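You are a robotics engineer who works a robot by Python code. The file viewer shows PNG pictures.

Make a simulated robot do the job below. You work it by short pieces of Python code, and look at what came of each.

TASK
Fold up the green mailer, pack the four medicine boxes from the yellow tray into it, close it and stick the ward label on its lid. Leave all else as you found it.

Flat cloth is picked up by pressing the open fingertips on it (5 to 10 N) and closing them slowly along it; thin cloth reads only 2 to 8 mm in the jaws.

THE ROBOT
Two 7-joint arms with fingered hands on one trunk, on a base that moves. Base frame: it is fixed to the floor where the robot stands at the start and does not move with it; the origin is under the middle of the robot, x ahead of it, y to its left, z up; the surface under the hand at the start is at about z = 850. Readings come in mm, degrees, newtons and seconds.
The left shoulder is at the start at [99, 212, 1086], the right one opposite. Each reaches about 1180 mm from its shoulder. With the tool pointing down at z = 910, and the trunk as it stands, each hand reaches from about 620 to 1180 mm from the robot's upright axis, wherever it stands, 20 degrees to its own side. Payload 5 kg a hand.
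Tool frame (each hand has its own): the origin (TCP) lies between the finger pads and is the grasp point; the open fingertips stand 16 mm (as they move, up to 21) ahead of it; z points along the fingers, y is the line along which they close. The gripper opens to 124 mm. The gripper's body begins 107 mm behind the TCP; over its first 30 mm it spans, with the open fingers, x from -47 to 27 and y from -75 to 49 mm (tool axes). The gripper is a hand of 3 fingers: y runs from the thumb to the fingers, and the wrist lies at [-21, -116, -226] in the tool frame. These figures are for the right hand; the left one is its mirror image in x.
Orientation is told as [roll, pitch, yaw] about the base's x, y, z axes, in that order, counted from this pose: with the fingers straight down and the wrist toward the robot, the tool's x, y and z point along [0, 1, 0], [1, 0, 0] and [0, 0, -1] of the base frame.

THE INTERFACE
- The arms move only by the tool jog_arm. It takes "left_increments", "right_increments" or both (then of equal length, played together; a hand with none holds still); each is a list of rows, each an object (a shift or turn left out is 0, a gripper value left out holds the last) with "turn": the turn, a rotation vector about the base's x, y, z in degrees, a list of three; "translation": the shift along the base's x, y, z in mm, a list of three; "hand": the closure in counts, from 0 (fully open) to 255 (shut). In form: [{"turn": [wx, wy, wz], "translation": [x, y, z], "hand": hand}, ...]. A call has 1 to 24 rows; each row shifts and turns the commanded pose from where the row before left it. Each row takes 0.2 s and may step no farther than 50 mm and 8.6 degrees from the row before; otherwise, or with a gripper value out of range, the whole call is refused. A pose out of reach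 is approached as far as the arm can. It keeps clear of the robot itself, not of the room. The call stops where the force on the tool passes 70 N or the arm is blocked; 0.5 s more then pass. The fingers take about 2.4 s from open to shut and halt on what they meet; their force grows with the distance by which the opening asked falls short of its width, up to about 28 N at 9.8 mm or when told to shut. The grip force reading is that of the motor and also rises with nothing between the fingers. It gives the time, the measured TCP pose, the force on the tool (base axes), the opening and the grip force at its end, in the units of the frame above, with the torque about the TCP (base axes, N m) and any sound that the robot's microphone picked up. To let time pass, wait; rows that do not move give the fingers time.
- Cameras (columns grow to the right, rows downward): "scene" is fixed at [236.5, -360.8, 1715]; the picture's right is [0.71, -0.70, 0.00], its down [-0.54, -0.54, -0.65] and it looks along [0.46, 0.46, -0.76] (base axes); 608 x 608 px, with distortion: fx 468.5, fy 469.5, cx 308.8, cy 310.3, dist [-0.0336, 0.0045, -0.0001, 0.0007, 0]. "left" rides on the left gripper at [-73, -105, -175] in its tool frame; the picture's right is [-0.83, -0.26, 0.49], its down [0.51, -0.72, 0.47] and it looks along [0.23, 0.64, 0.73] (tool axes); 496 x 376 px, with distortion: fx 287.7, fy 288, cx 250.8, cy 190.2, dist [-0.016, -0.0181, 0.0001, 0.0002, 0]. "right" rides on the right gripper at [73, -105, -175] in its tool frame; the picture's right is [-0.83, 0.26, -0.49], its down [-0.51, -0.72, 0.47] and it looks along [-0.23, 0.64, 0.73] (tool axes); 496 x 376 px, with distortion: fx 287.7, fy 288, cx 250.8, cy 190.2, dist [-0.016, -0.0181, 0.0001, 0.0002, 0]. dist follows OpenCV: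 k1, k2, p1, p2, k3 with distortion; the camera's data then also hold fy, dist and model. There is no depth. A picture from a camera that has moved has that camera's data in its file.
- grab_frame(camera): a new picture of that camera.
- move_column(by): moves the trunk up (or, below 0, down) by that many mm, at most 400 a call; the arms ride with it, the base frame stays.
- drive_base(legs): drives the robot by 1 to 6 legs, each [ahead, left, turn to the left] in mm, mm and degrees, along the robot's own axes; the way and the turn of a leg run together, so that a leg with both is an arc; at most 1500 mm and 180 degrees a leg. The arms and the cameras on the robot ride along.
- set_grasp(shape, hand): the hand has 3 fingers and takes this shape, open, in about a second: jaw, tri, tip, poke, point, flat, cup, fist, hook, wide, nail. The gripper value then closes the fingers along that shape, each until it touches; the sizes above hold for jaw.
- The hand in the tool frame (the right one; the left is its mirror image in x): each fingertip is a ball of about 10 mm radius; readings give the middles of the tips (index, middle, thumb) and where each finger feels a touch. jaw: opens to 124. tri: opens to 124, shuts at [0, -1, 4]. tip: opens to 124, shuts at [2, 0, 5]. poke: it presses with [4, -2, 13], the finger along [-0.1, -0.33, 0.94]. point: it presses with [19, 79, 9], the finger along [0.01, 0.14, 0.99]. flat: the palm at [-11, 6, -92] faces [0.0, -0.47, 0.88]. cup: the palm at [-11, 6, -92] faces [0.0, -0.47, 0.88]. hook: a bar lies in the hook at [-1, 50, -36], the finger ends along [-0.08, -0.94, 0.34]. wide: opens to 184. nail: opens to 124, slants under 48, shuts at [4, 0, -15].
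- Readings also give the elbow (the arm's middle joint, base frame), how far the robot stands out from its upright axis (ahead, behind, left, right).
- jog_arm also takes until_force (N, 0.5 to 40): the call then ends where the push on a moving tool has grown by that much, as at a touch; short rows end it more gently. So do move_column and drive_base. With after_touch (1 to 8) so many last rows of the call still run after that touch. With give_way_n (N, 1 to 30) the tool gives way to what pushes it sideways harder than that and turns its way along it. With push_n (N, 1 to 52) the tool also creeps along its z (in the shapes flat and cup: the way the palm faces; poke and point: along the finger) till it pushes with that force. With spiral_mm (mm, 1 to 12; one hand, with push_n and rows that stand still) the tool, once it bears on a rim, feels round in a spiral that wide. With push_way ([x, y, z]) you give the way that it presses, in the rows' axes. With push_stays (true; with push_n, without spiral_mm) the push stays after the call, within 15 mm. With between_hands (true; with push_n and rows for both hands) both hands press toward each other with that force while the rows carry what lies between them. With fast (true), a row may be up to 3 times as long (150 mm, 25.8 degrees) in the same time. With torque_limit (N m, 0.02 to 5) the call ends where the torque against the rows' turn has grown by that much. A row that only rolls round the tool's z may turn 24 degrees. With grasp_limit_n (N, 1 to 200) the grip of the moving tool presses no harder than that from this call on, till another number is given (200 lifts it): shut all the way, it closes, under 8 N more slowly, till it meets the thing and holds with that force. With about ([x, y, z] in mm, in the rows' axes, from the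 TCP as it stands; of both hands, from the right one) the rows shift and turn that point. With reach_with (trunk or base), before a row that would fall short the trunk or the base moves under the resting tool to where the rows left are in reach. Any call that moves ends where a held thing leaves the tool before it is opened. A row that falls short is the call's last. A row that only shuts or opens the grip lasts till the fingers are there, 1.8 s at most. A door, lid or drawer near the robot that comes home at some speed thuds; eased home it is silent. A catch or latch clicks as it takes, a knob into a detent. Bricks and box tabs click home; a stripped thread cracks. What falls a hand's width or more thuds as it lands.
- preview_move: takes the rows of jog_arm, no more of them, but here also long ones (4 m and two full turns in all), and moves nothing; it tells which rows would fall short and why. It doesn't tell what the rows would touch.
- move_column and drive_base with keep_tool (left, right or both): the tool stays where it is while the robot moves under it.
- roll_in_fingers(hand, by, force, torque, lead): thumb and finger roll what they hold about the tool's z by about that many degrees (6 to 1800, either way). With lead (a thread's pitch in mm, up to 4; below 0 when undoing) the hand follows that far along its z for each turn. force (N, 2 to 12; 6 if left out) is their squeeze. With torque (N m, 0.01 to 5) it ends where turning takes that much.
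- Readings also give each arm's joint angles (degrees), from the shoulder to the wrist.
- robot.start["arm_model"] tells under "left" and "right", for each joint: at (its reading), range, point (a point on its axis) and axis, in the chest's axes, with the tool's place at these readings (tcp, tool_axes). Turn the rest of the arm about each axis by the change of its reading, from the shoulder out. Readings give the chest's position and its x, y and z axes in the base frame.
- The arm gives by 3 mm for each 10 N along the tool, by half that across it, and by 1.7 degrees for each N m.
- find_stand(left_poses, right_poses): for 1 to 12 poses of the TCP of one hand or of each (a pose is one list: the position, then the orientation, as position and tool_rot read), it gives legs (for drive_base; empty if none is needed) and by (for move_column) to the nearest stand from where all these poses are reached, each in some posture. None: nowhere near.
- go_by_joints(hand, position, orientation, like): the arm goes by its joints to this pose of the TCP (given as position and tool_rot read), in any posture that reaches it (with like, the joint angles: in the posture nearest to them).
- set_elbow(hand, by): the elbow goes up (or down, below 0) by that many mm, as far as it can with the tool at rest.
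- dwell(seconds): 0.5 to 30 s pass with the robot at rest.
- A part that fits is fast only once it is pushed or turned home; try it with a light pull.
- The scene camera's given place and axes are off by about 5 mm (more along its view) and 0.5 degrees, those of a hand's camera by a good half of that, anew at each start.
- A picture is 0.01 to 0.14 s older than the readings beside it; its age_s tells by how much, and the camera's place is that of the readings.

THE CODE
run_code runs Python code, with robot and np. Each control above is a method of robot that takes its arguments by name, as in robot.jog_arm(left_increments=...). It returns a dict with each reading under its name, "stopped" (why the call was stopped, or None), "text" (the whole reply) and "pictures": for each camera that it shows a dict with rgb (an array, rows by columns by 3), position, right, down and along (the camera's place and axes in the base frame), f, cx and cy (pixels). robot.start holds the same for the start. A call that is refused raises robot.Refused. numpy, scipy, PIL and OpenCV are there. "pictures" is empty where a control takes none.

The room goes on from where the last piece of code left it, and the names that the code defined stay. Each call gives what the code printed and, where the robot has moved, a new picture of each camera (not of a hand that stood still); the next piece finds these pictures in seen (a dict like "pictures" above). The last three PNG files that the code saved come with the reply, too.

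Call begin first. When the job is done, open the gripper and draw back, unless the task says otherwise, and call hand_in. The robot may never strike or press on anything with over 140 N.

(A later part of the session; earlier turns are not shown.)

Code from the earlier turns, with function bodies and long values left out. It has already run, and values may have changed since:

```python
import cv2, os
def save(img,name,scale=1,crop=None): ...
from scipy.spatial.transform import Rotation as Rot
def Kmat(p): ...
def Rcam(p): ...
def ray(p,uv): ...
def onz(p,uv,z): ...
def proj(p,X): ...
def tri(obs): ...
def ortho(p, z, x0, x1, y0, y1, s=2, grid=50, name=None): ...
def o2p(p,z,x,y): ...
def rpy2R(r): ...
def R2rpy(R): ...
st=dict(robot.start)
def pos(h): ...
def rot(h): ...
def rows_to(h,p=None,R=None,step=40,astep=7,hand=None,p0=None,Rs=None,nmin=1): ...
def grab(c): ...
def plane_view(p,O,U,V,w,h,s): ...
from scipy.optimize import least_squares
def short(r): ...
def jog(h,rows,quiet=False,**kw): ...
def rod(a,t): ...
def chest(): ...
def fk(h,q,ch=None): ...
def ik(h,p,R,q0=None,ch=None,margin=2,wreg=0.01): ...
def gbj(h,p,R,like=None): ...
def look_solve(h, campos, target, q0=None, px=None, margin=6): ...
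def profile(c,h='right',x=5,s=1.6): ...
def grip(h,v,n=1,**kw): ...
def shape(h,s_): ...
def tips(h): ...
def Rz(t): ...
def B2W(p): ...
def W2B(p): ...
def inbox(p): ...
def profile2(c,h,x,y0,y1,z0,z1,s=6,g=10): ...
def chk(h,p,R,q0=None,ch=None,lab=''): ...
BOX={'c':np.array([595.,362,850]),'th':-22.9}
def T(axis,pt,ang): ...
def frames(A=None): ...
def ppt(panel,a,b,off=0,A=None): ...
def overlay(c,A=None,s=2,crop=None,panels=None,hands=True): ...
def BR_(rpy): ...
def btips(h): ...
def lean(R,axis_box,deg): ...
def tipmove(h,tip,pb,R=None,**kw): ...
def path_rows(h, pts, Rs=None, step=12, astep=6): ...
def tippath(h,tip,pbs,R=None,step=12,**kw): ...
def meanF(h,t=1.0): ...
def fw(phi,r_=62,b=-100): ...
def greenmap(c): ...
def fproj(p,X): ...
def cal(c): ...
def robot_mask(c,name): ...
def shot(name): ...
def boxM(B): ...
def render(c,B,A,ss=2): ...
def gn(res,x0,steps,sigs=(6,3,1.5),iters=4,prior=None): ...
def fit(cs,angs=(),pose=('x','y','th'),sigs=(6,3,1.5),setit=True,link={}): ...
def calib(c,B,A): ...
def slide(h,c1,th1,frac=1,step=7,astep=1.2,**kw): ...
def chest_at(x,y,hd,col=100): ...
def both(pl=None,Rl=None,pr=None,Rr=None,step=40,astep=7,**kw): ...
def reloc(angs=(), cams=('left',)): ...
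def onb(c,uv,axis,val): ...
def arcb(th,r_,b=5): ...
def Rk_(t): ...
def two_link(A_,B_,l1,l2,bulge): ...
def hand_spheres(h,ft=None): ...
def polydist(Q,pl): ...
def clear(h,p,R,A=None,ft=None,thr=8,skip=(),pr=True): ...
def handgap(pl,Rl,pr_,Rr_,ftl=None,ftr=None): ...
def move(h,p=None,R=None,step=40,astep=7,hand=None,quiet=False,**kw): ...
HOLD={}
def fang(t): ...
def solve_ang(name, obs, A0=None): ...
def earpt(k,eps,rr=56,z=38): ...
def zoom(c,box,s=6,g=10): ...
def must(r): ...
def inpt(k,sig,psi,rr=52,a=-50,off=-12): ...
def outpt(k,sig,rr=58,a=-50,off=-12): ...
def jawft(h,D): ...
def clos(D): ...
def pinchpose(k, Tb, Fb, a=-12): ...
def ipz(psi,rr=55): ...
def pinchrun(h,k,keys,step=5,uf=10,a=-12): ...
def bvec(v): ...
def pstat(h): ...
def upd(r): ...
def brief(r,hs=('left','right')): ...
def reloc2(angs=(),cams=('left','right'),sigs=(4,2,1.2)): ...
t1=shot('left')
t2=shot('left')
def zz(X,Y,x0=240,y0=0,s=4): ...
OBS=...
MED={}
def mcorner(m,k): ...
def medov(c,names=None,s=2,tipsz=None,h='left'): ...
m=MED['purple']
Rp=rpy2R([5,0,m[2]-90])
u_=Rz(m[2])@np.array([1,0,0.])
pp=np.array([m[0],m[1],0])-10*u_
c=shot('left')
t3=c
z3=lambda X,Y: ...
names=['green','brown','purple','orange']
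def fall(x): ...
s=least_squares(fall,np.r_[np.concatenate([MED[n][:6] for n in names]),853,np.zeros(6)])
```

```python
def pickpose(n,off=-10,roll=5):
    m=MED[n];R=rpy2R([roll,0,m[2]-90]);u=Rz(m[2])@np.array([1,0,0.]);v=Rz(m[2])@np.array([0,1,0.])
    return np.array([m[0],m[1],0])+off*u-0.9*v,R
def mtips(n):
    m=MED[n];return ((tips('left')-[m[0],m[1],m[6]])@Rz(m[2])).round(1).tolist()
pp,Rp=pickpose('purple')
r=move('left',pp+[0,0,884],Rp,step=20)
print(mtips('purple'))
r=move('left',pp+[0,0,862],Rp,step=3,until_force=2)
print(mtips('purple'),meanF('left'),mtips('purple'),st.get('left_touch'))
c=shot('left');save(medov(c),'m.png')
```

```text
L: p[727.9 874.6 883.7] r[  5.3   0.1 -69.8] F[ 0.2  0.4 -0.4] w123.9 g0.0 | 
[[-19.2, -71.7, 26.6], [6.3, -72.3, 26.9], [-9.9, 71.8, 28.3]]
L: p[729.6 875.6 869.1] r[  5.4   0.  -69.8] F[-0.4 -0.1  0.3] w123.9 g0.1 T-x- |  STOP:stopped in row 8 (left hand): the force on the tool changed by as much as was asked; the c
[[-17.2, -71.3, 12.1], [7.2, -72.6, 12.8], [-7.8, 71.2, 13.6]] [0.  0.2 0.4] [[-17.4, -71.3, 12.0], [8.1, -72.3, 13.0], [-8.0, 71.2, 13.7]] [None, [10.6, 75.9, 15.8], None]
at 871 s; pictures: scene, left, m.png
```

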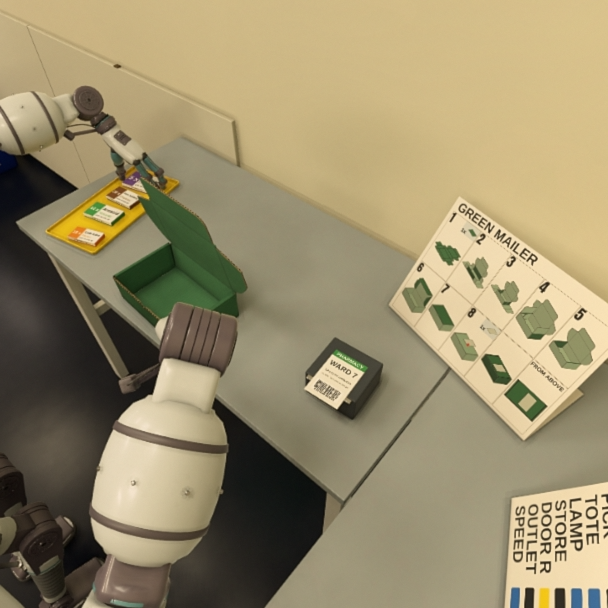

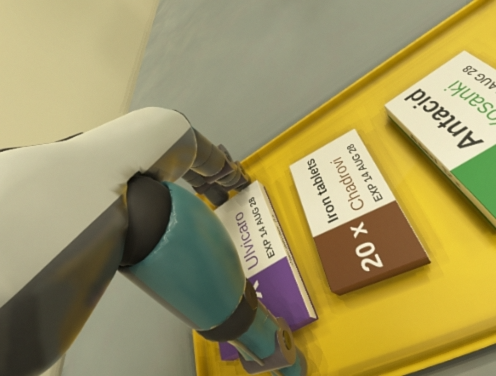

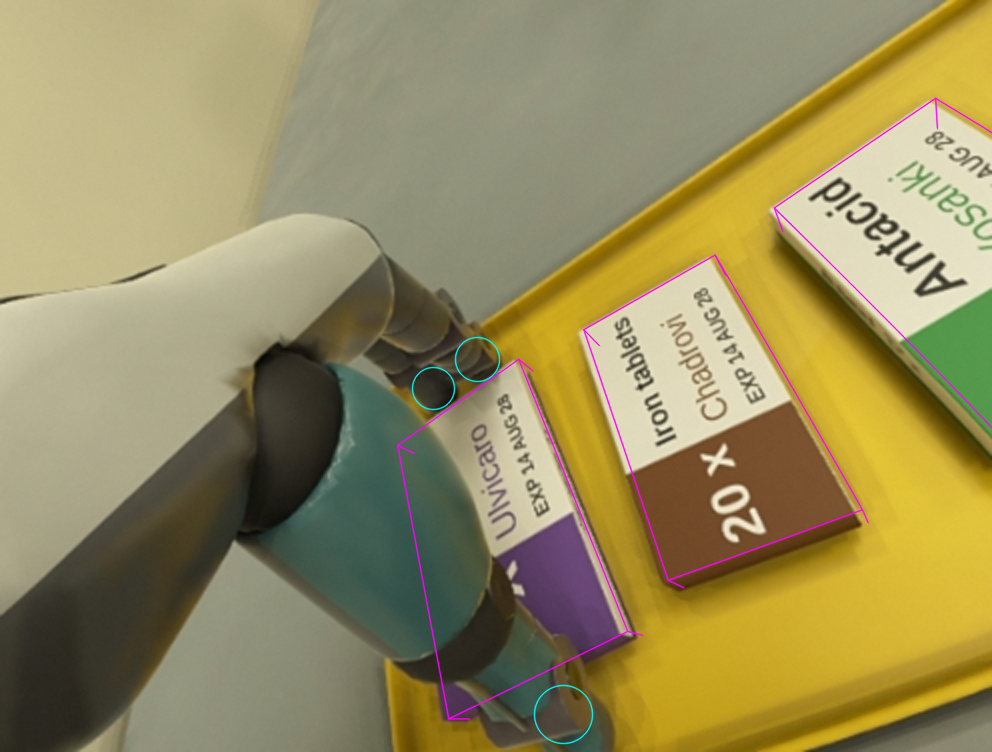

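```python
r=jog('left',[{}]*3,push_n=3,push_way=[0,0,-1])
print(mtips('purple'),st.get('left_touch'))
r=jog('left',[{'hand':255}]+[{}]*3,push_n=3,push_way=[0,0,-1],grasp_limit_n=8)
print(mtips('purple'),st.get('left_touch'),st['left_width'],st['left_grasp_force'])
HOLD['left']=True
r=jog('left',[{'translation':[0,0,4]}]*3+[{'translation':[0,0,8]}]*2)
print(mtips('purple'),st.get('left_touch'),meanF('left'))
c=shot('left');save(medov(c),'m.png')
```

```text
L: p[729.4 875.3 868.6] r[  5.3   0.  -69.9] F[-0.5  0.7  3. ] w123.5 g0.0 T-x- | 
[[-17.6, -71.5, 11.6], [7.9, -72.6, 12.6], [-8.0, 70.9, 13.1]] [None, [9.9, 74.9, 15.5], None]
L: p[726.2 875.6 868.7] r[  5.4  -0.2 -69.8] F[ 0.8 -0.5  2. ] w110.4 g8.5 Txxx | 
[[-19.5, -64.9, 9.4], [4.6, -64.5, 12.6], [-11.4, 66.6, 11.0]] [[-9.1, 58.5, 2.2], [14.1, 61.4, 9.4], [-1.1, -57.2, 0.6]] 110.4 8.5
L: p[727.6 874.3 893.5] r[  5.4   0.2 -69.8] F[ 0.9  0.1 -0.6] w110.4 g8.3 Txxx | 
[[-18.6, -66.5, 33.8], [5.4, -66.2, 36.9], [-10.6, 64.9, 36.3]] [[-8.6, 58.1, 1.0], [15.9, 57.4, 5.1], [-0.7, -57.7, 1.4]] [ 0.   0.1 -0.1]
at 879 s; pictures: scene, left, m.png
```

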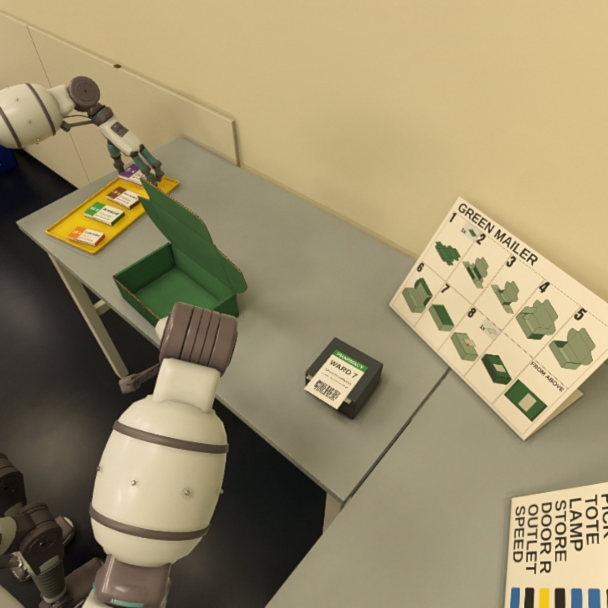

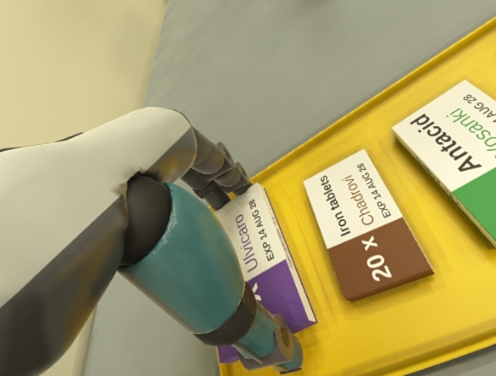

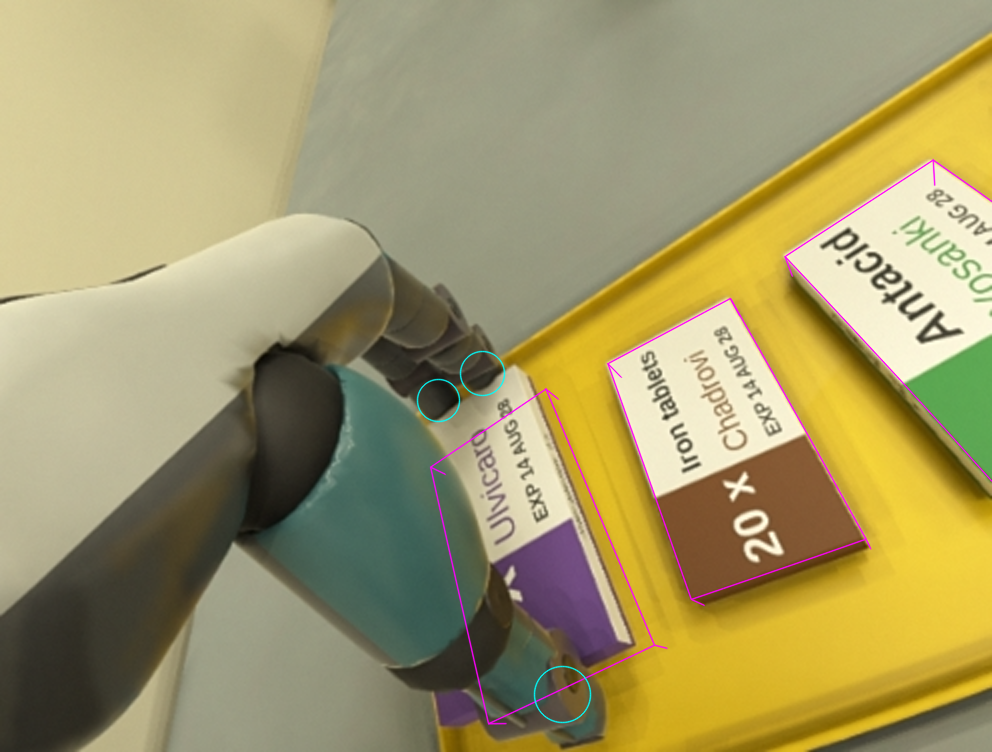

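```python
Rpl=BR_([5,0,-90])
for pb in [(-45,250,125),(-45,150,125),(-45,50,125),(-35,0,125),(-25,0,90),(-20,0,60),(-15,0,19)]:
    clear('left',B2W(pb),Rpl,thr=25)
r=move('left',pos('left')+[0,0,85],rot('left'),step=20)
r=move('left',B2W([-45,280,125]),Rpl,step=25)
r=move('left',B2W([-35,0,125]),Rpl,step=25)
print(st['left_width'],st.get('left_touch'))
cl=shot('left');cr=shot('right')
save(overlay(cl),'ol.png');save(cr['rgb'],'r.png',2)
```

```text
left [-45. 250. 125.] {}
left [-45. 150. 125.] {}
left [-45.  50. 125.] {}
left [-35.  -0. 125.] {}
left [-25.  -0.  90.] {'tuck:wrist': 17, 'tuck:root': 24}
left [-20.  -0.  60.] {'tuck:wrist': 9, 'tuck:root': 24}
left [-15.  -0.  19.] {'base:thumbT': 1, 'base:middleT': 2, 'base:indexT': -1, 'lid:wrist': 16, 'tuck:wrist': 11, 'dl:wrist': 20, 'table:thumbT': 4, 'table:middleT': 5, 'table:indexT': 2}
L: p[727.  875.4 980. ] r[  5.5   0.2 -69.9] F[ 0.7  0.3 -0.5] w110.1 g7.8 Txxx | 
L: p[477.4 665.6 973.3] r[  4.5  -0.1 -87.7] F[ 0.4  0.2 -0.3] w110.1 g7.9 Txxx | 
L: p[497.2 385.5 974.6] r[  4.8  -0.1 -87.6] F[-0.3  0.6  0. ] w111.0 g7.9 Txxx | 
111.0 [[-9.2, 56.9, 0.3], [15.2, 57.1, 5.1], [-1.3, -56.5, 1.6]]
at 889 s; pictures: scene, left, ol.png, r.png
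```

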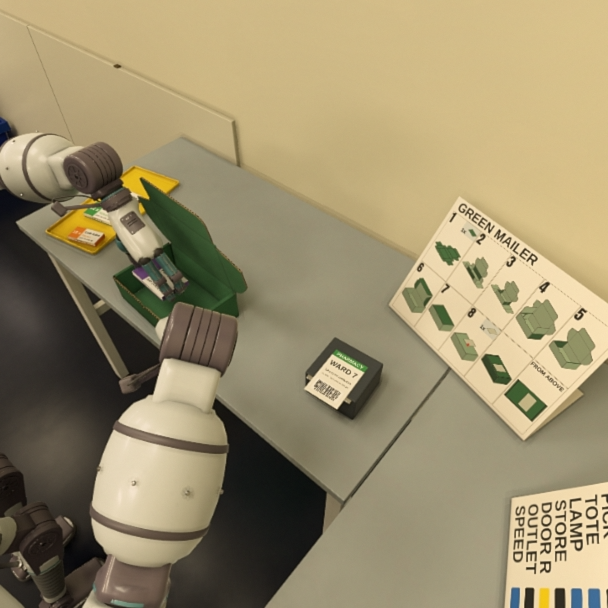

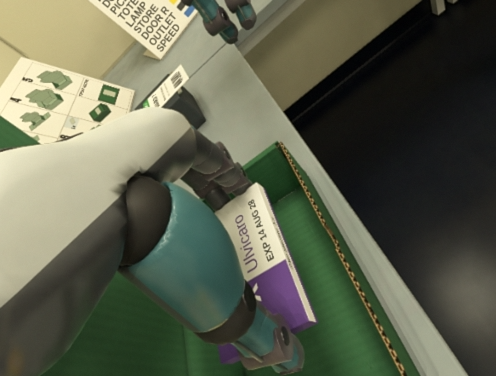

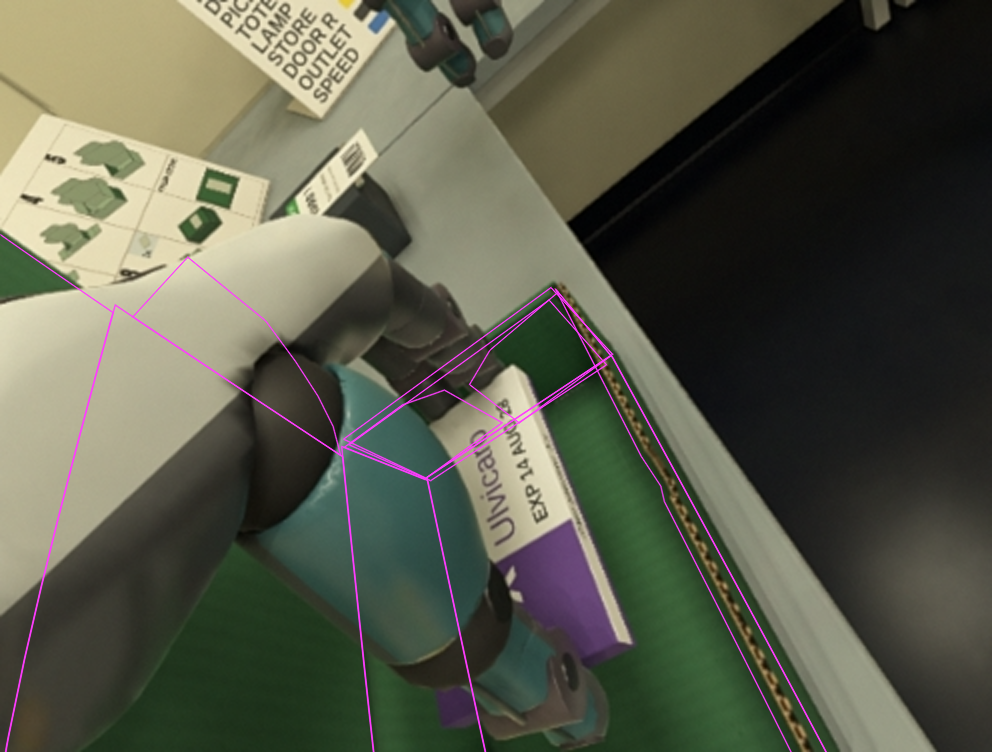

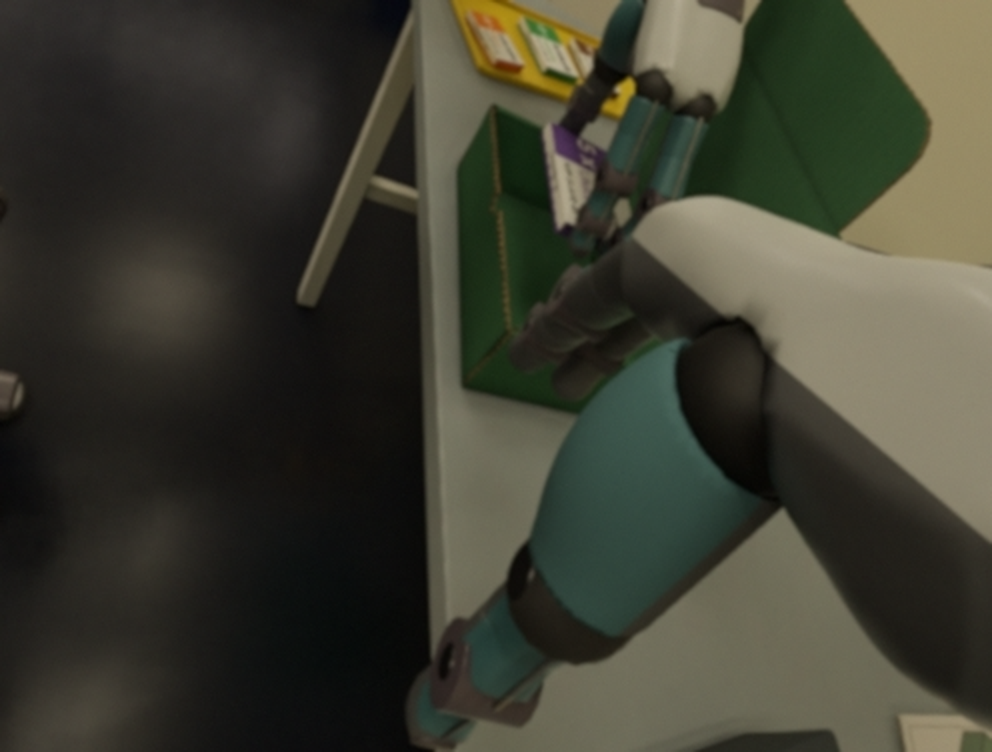

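```python
save(zoom(cl,(200,170,340,376),s=5,g=10),'z.png')
```

```text
at 889 s; pictures: z.png
```

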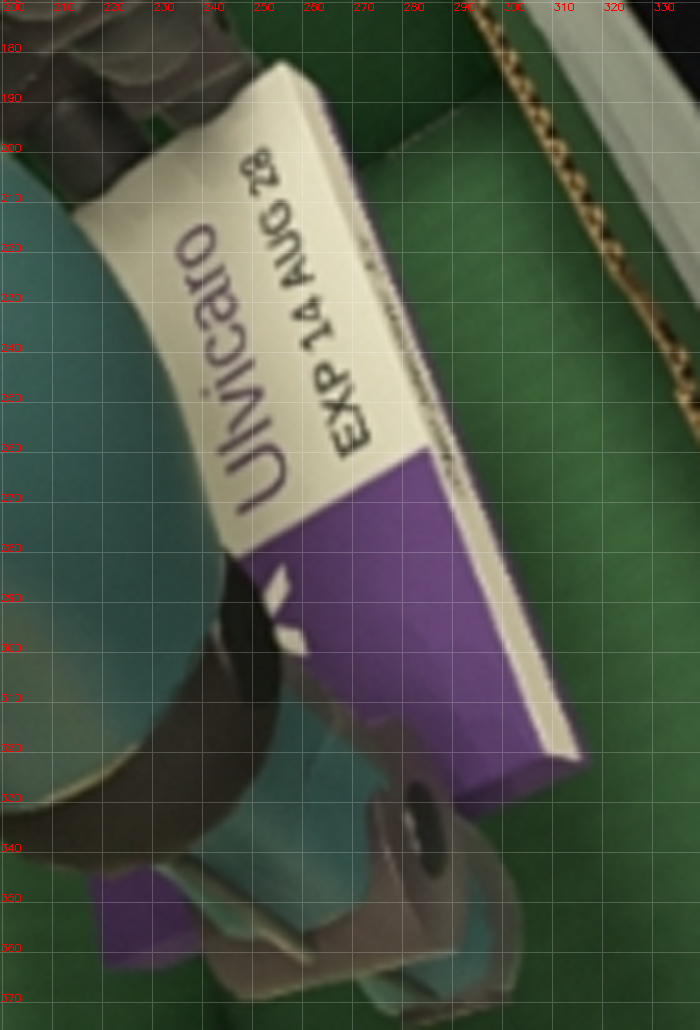

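```python
z5=lambda X,Y: zz(X,Y,200,170,5)
def fitheld(n,c,obs):
    m=MED[n]
    def f(x):
        R=Rz(BOX['th'])@Rot.from_rotvec(x[3:],degrees=True).as_matrix()
        return np.concatenate([proj(c,(B2W(x[:3])+R@np.array([k[0]*m[3]/2,k[1]*m[4]/2,(k[2]-.5)*m[5]]))[None])[0]-uv for k,uv in obs])
    s=least_squares(f,np.r_[W2B(pos('left'))+[10,0,-10],0,0,0]);print('centre rel tcp',s.x[:3]-W2B(pos('left')),'rot',s.x[3:],'res',np.abs(s.fun).max());return s.x
x=fitheld('purple',cl,[((-1,-1,1),z5(281,61)),((-1,-1,0),z5(321,91)),((-1,1,1),z5(546,751)),((-1,1,0),z5(591,764)),((1,1,1),z5(104,967))])
```

```text
centre rel tcp [11.5  3.2 -8.2] rot [ 0.   1.5 -0. ] res 0.5212470593022545
at 889 s; pictures: none, as the robot has not moved
```

```python
def place(ztouch,a=-16,b=-2,R=None):
    R=Rpl if R is None else R
    move('left',B2W([a-6,b,max(70,ztouch+20)]),R,step=15,quiet=True)
    move('left',B2W([a,b,ztouch+10]),R,step=12,quiet=True)
    r=move('left',B2W([a,b,ztouch-5]),R,step=2.5,until_force=1.5)
    pstat('left');print(st.get('left_touch'))
place(18.5)
```

```text
L: p[518.8 384.9 868.3] r[  4.9  -0.2 -87.6] F[0.1 0.5 1.1] w110.6 g7.8 Txxx |  STOP:stopped in row 7 (left hand): the force on the tool changed by as much as was asked; the c
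   F [-0.  -0.   0.6] tcp [-14.4  -1.7  18.3] tips [[-22.0, -66.0, 13.0], [2.0, -67.0, 15.0], [-13.0, 64.0, 14.0]] g 8.0 w 110.6
[[-9.1, 57.3, 2.3], [15.7, 56.7, 5.0], [-0.8, -57.4, 1.6]]
at 897 s; pictures: scene, left
```

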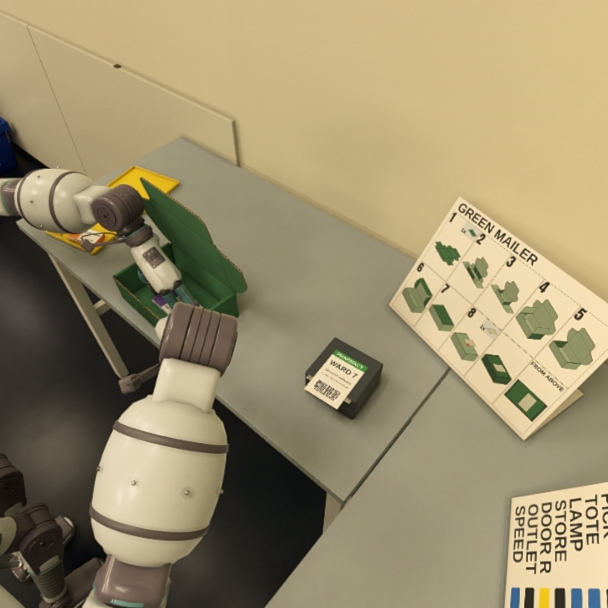

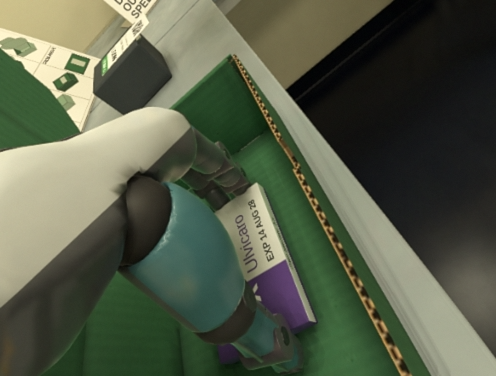

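```python
def release_out(v=0):
    HOLD['left']=False
    grip('left',v,3)
    p=W2B(pos('left'))
    move('left',B2W(p+[-1,0,20]),Rpl,step=8,quiet=True)
    move('left',B2W([-26,p[1],95]),Rpl,step=20,quiet=True)
    move('left',B2W([-38,p[1],130]),Rpl,step=25,quiet=True)
    c=shot('left')
    move('left',B2W([-45,280,130]),Rpl,step=35)
    return c
def approach(n,hand):
    pp,Rp=pickpose(n)
    move('left',pp+[0,0,960],Rp,step=35,hand=hand,quiet=True)
    move('left',pp+[0,0,892],Rp,step=20)
    print(mtips(n),st['left_width'])
    return shot('left')
c1=release_out()
save(overlay(c1),'in.png')
c=approach('green',10)
save(medov(c,['green','brown','orange']),'m.png')
```

```text
L: p[476.6 664.2 978.1] r[  5.1   0.  -87.6] F[ 0.1 -0.7  1. ] w117.1 g0.0 | 
L: p[561.2 824.6 890.9] r[  4.5   0.  -70.7] F[ 0.3 -0.3 -0.8] w116.2 g0.0 | 
[[-18.6, -66.9, 32.1], [5.9, -68.6, 34.0], [-10.4, 70.0, 34.1]] 116.2
at 914 s; pictures: scene, left, in.png, m.png
```

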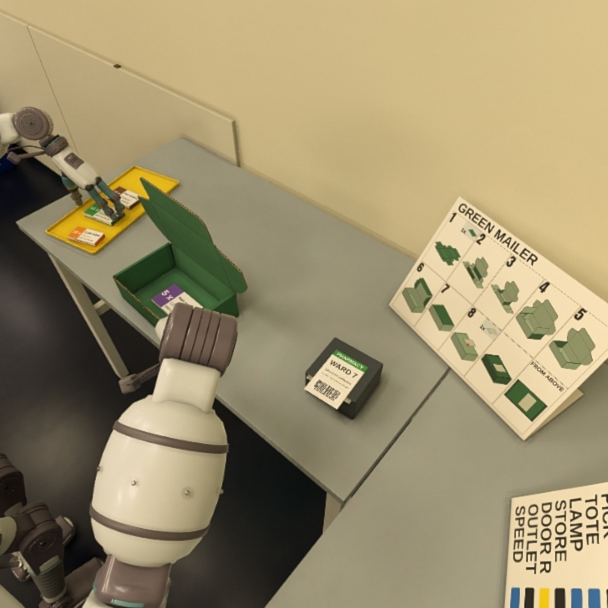

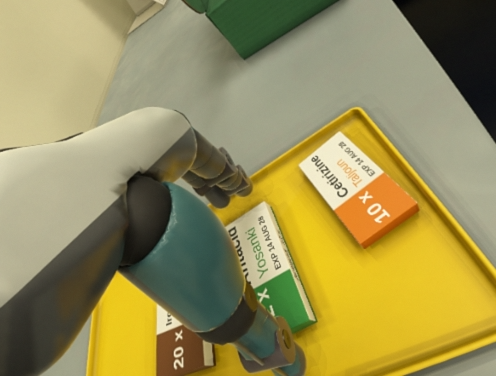

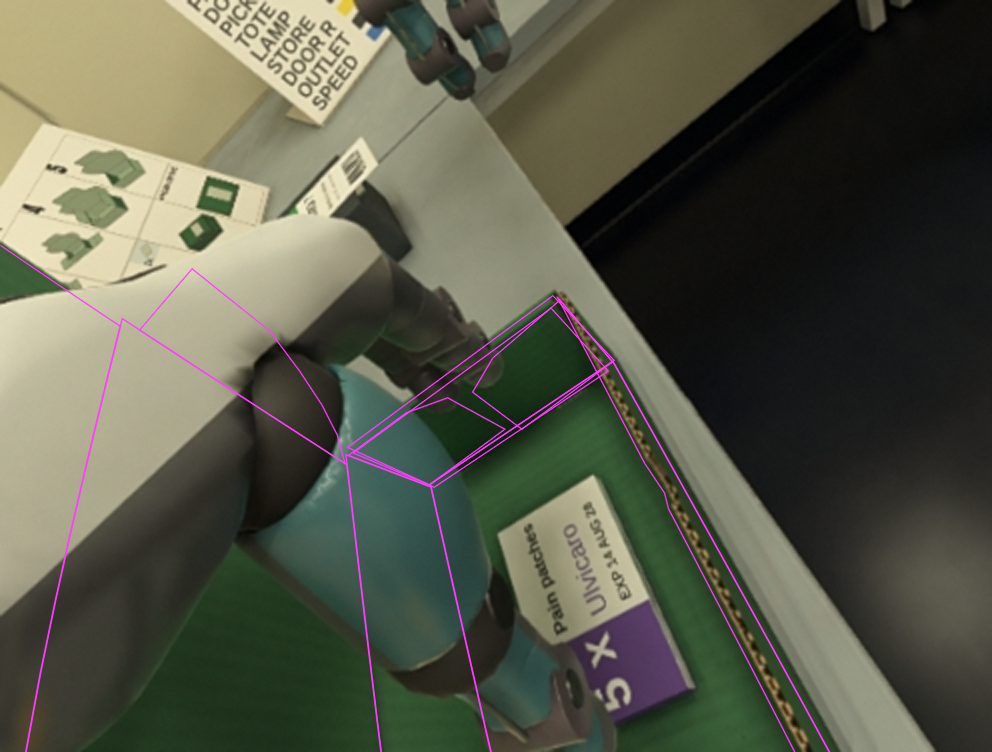

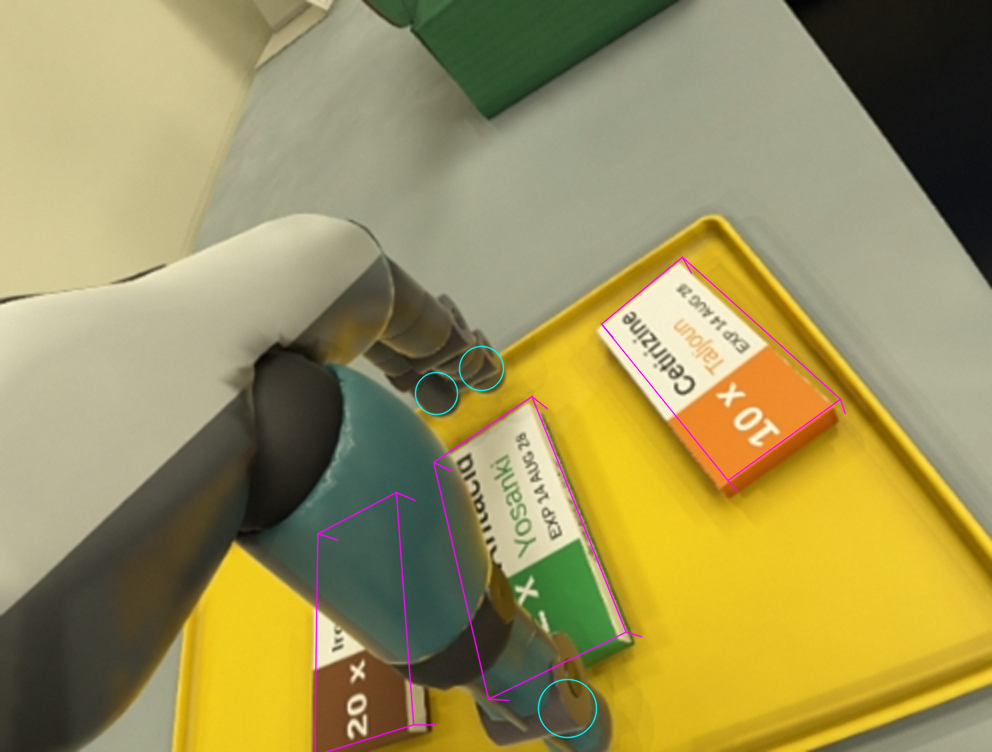

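```python
def pick(n,off=-10):
    pp,Rp=pickpose(n,off)
    r=move('left',pp+[0,0,880],Rp,step=10,quiet=True)
    r=move('left',pp+[0,0,862],Rp,step=3,until_force=2)
    print(mtips(n),st.get('left_touch'))
    if pos('left')[2]>872.5: raise RuntimeError('touched high')
    r=jog('left',[{}]*3,push_n=3,push_way=[0,0,-1],quiet=True)
    r=jog('left',[{'hand':255}]+[{}]*3,push_n=3,push_way=[0,0,-1],grasp_limit_n=8)
    print(mtips(n),st.get('left_touch'),st['left_width'],st['left_grasp_force'])
    HOLD['left']=True
    r=jog('left',[{'translation':[0,0,4]}]*3+[{'translation':[0,0,8]}]*2)
    if abs(st['left_width']-MED[n][4]+4)>6 or r['stopped']: raise RuntimeError('bad grip')
def carry():
    r=move('left',pos('left')+[0,0,85],rot('left'),step=20,quiet=True)
    r=move('left',B2W([-45,280,125]),Rpl,step=25,quiet=True)
    r=move('left',B2W([-35,0,125]),Rpl,step=25)
    print(st['left_width'],st.get('left_touch'))
pick('green');carry()
cl=shot('left');save(overlay(cl),'ol.png')
```

```text
L: p[563.2 823.6 869.3] r[  5.1  -0.1 -70.7] F[0.1 0.7 1.1] w116.2 g0.1 |  STOP:stopped in row 6 (left hand): the force on the tool changed by as much as was asked; the c
[[-17.0, -68.5, 10.5], [7.5, -70.2, 12.7], [-8.8, 68.4, 12.3]] None
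L: p[561.9 823.5 869.4] r[  5.1  -0.2 -70.6] F[-0.3 -0.1  3.4] w107.8 g7.3 Txxx | 
[[-17.6, -65.1, 9.7], [6.6, -60.5, 13.6], [-11.2, 59.5, 11.7]] [[-9.0, 63.9, 13.6], [12.6, 55.1, 7.6], [-0.8, -56.5, 5.1]] 107.8 7.3
L: p[562.  822.  895.3] r[  5.1  -0.1 -70.7] F[-0.1 -0.3  1.3] w107.2 g7.9 Txxx | 
L: p[499.  385.8 976.7] r[  5.2   0.2 -87.6] F[ 0.  -0.7 -0.4] w106.5 g7.8 Txxx | 
106.5 [[-8.9, 51.3, 1.6], [16.5, 51.6, 5.9], [0.1, -52.8, 2.1]]
at 930 s; pictures: scene, left, ol.png
```

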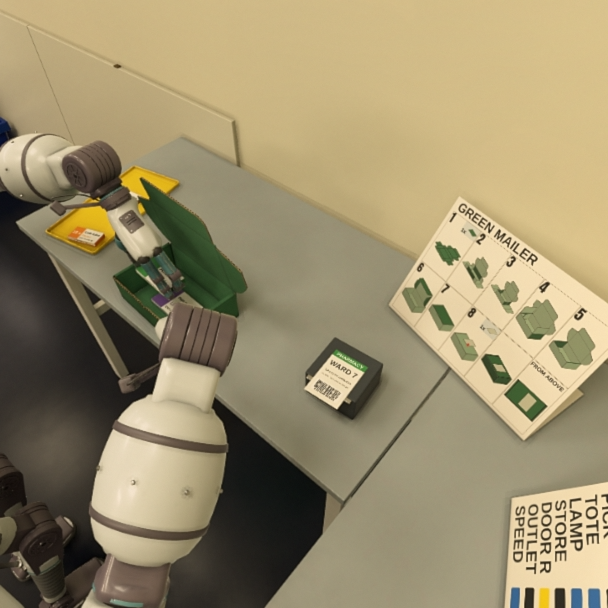

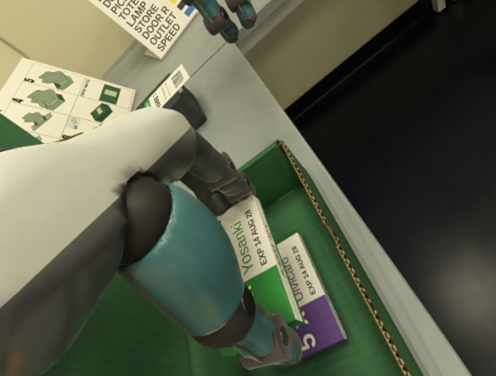

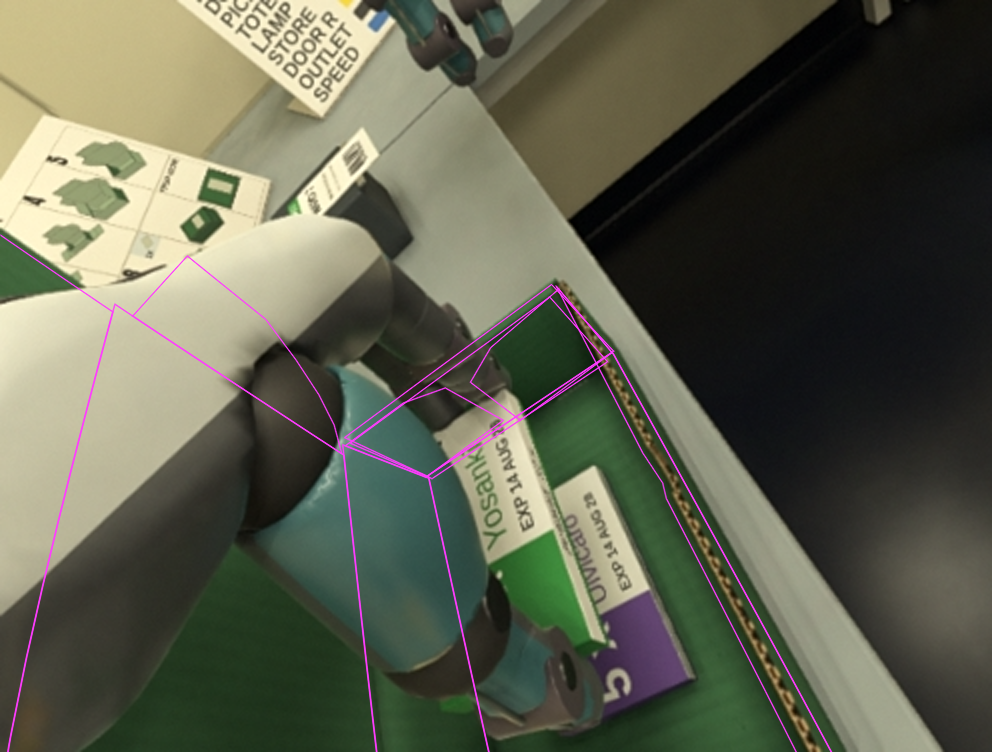

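```python
place(31,a=-17)
assert 26<W2B(pos('left'))[2]<36
c1=release_out(5)
save(overlay(c1),'in.png')
c=approach('brown',22)
save(medov(c,['brown','orange']),'m.png')
```

```text
L: p[518.  384.7 880. ] r[  5.1  -0.3 -87.6] F[ 0.3 -0.5  0.9] w105.3 g8.1 Txxx |  STOP:stopped in row 7 (left hand): the force on the tool changed by as much as was asked; the c
   F [ 0.4 -0.2  0.5] tcp [-15.2  -1.7  30.1] tips [[-23.0, -64.0, 23.0], [0.0, -61.0, 27.0], [-15.0, 59.0, 26.0]] g 8.7 w 104.9
[[-9.2, 51.1, 1.0], [16.0, 51.5, 5.4], [-1.7, -53.2, 2.2]]
L: p[477.5 665.5 980.9] r[  5.1   0.  -88. ] F[ 0.  -0.8 -0.3] w114.5 g0.2 | 
L: p[644.6 849.8 890.6] r[  4.9   0.  -77.1] F[-0.1  0.7  0.5] w112.6 g0.2 | 
[[-17.6, -67.2, 31.4], [5.2, -67.4, 34.0], [-10.6, 67.8, 34.7]] 112.6
at 949 s; pictures: scene, left, in.png, m.png
```

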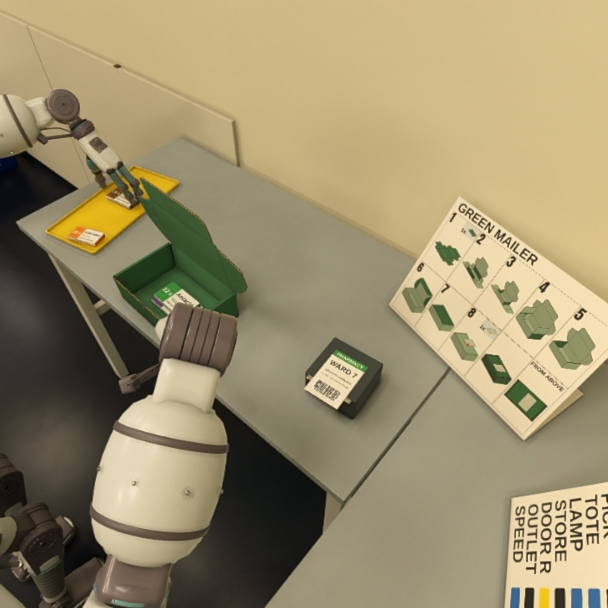

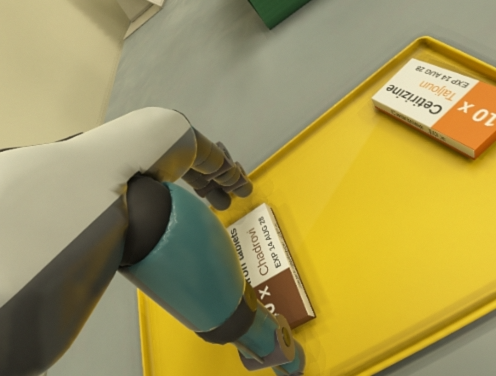

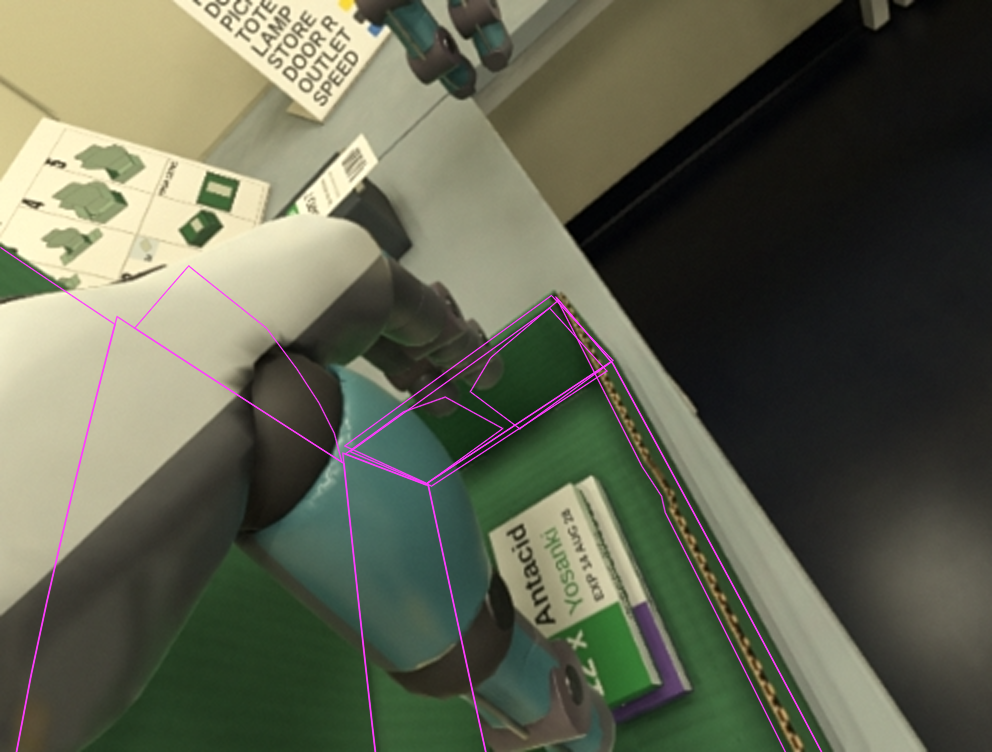

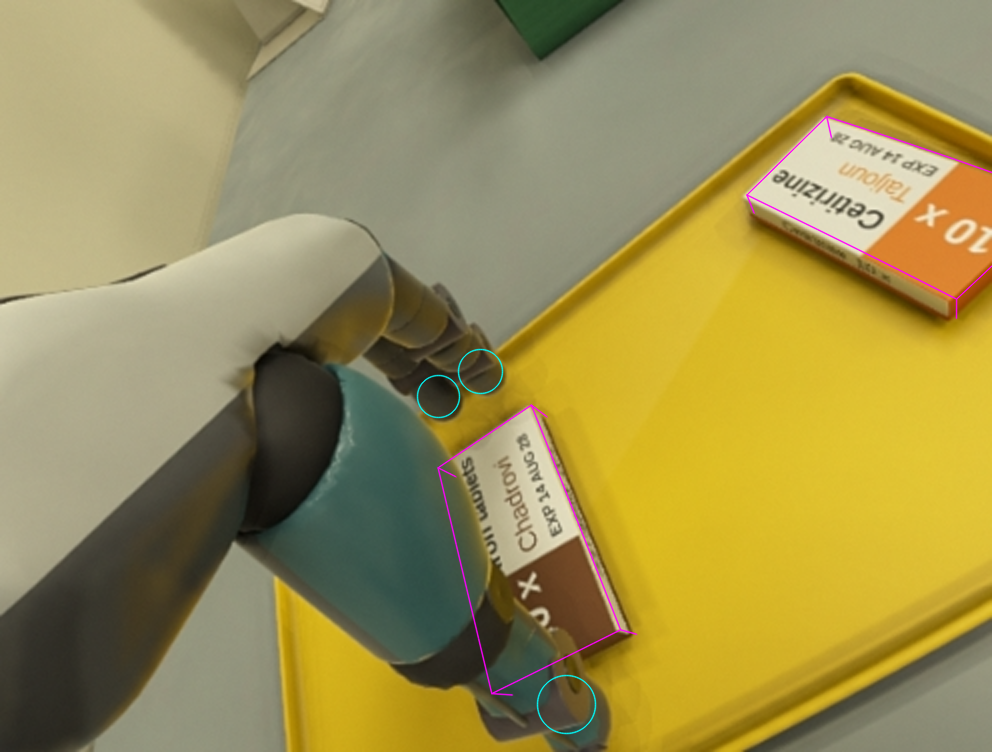

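```python
pick('brown',off=-8);carry()
cl=shot('left');save(overlay(cl),'ol.png')
place(44,a=-16)
assert 39<W2B(pos('left'))[2]<49
```

```text
L: p[646.9 849.9 868.6] r[  5.7  -0.4 -76.6] F[0.3 0.1 0.6] w113.1 g0.0 |  STOP:stopped in row 6 (left hand): the force on the tool changed by as much as was asked; the c
[[-14.7, -67.7, 9.8], [8.1, -67.7, 12.6], [-8.9, 67.3, 12.2]] None
L: p[646.5 850.1 868.5] r[  5.3  -0.2 -77. ] F[ 0.8 -0.8  4.7] w93.9 g7.9 Txxx | 
[[-15.2, -59.6, 9.7], [7.2, -59.9, 12.1], [-7.8, 56.9, 11.2]] [[-10.3, 56.8, 9.1], [15.4, 50.2, 4.3], [-1.7, -51.8, 5.4]] 93.9 7.9
L: p[648.1 851.6 896.4] r[  5.3  -0.2 -77. ] F[ 0.1  0.2 -0.2] w93.9 g7.7 Txxx | 
L: p[499.1 387.3 975.6] r[  4.8   0.  -87.4] F[-0.3  0.1 -0.5] w93.9 g7.6 Txxx | 
93.9 [[-8.2, 49.9, 4.8], [16.0, 50.3, 4.0], [0.6, -50.1, 3.3]]
L: p[517.7 384.4 894.7] r[  5.4  -0.1 -87.6] F[ 0.8  0.8 -0.1] w93.8 g7.1 Txxx |  STOP:stopped in row 6 (left hand): the force on the tool changed by as much as was asked; the c
   F [ 0.  -0.5  0.4] tcp [-15.5  -2.1  44.9] tips [[-24.0, -59.0, 40.0], [1.0, -58.0, 41.0], [-16.0, 56.0, 41.0]] g 7.5 w 94.6
[[-9.5, 49.8, 4.7], [15.9, 48.6, 5.3], [0.3, -49.7, 3.8]]
at 970 s; pictures: scene, left, ol.png
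```

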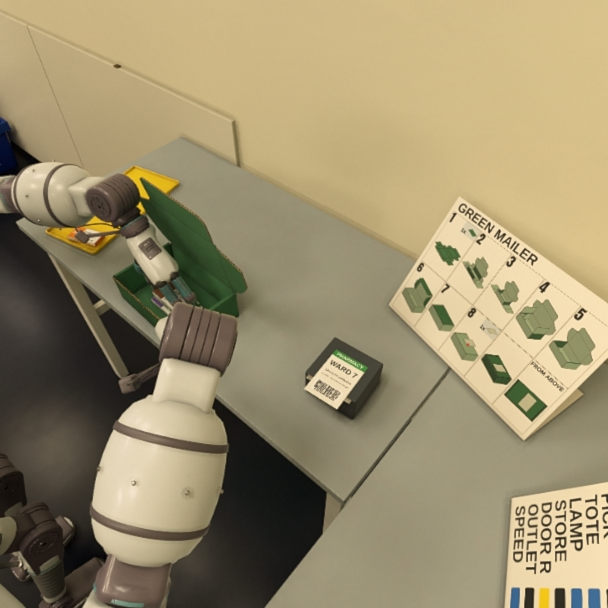

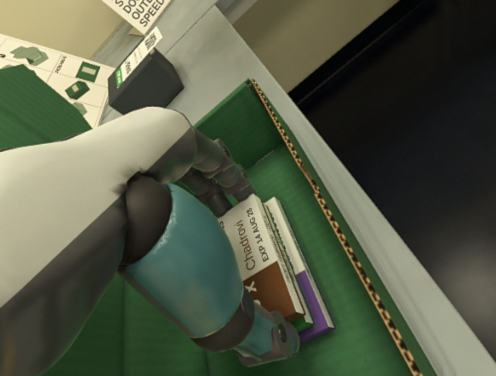

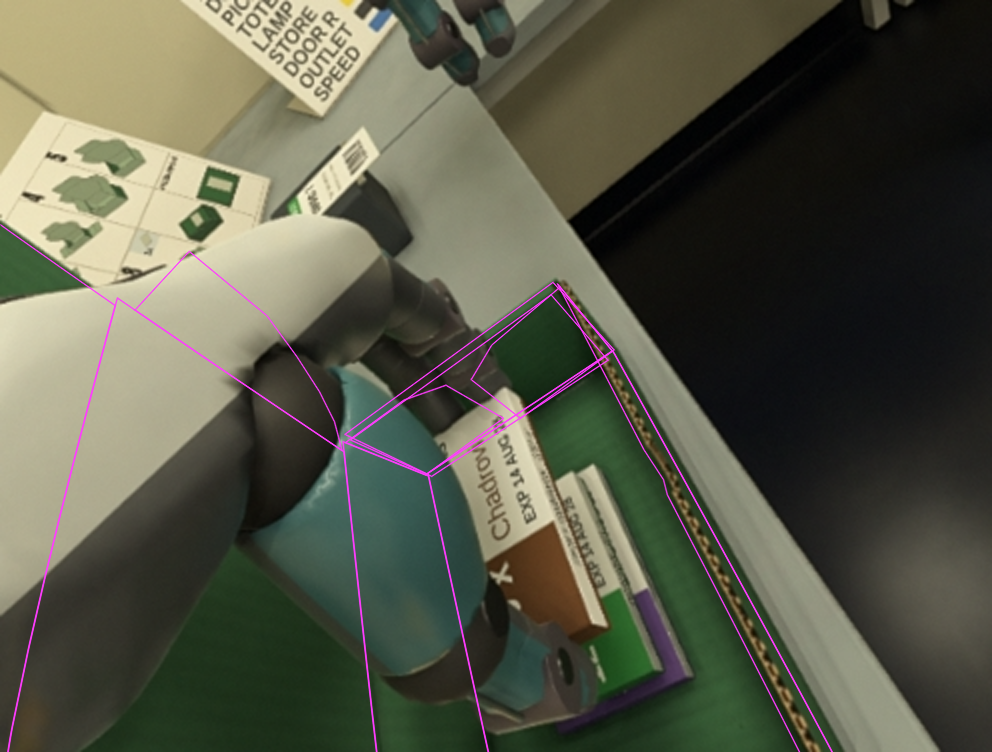

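```python
c1=release_out(15)
save(overlay(c1),'in.png')
pp,Rp=pickpose('orange',off=-3)
move('left',pp+[0,0,960],Rp,step=35,hand=22,quiet=True)
move('left',pp+[0,0,935],Rp,step=20)
c=shot('left');t4=c
save(medov(c,['orange']),'m.png')
ortho(c,865,430,560,680,860,s=5,grid=10,name='o.png');
print(st['left_joint angles'])
```

```text
L: p[477.1 665.5 979.4] r[  5.1   0.2 -87.5] F[-0.1 -0.2 -0.4] w114.0 g0.0 | 
L: p[482.5 771.8 935.5] r[  4.7   0.1 -63.7] F[ 0.1 -0.3  0.8] w112.8 g0.1 | 
[74.5, 69.1, -54.3, 114.1, 91.8, -58.7, -33.7]
at 983 s; pictures: scene, left, in.png, m.png, o.png
```

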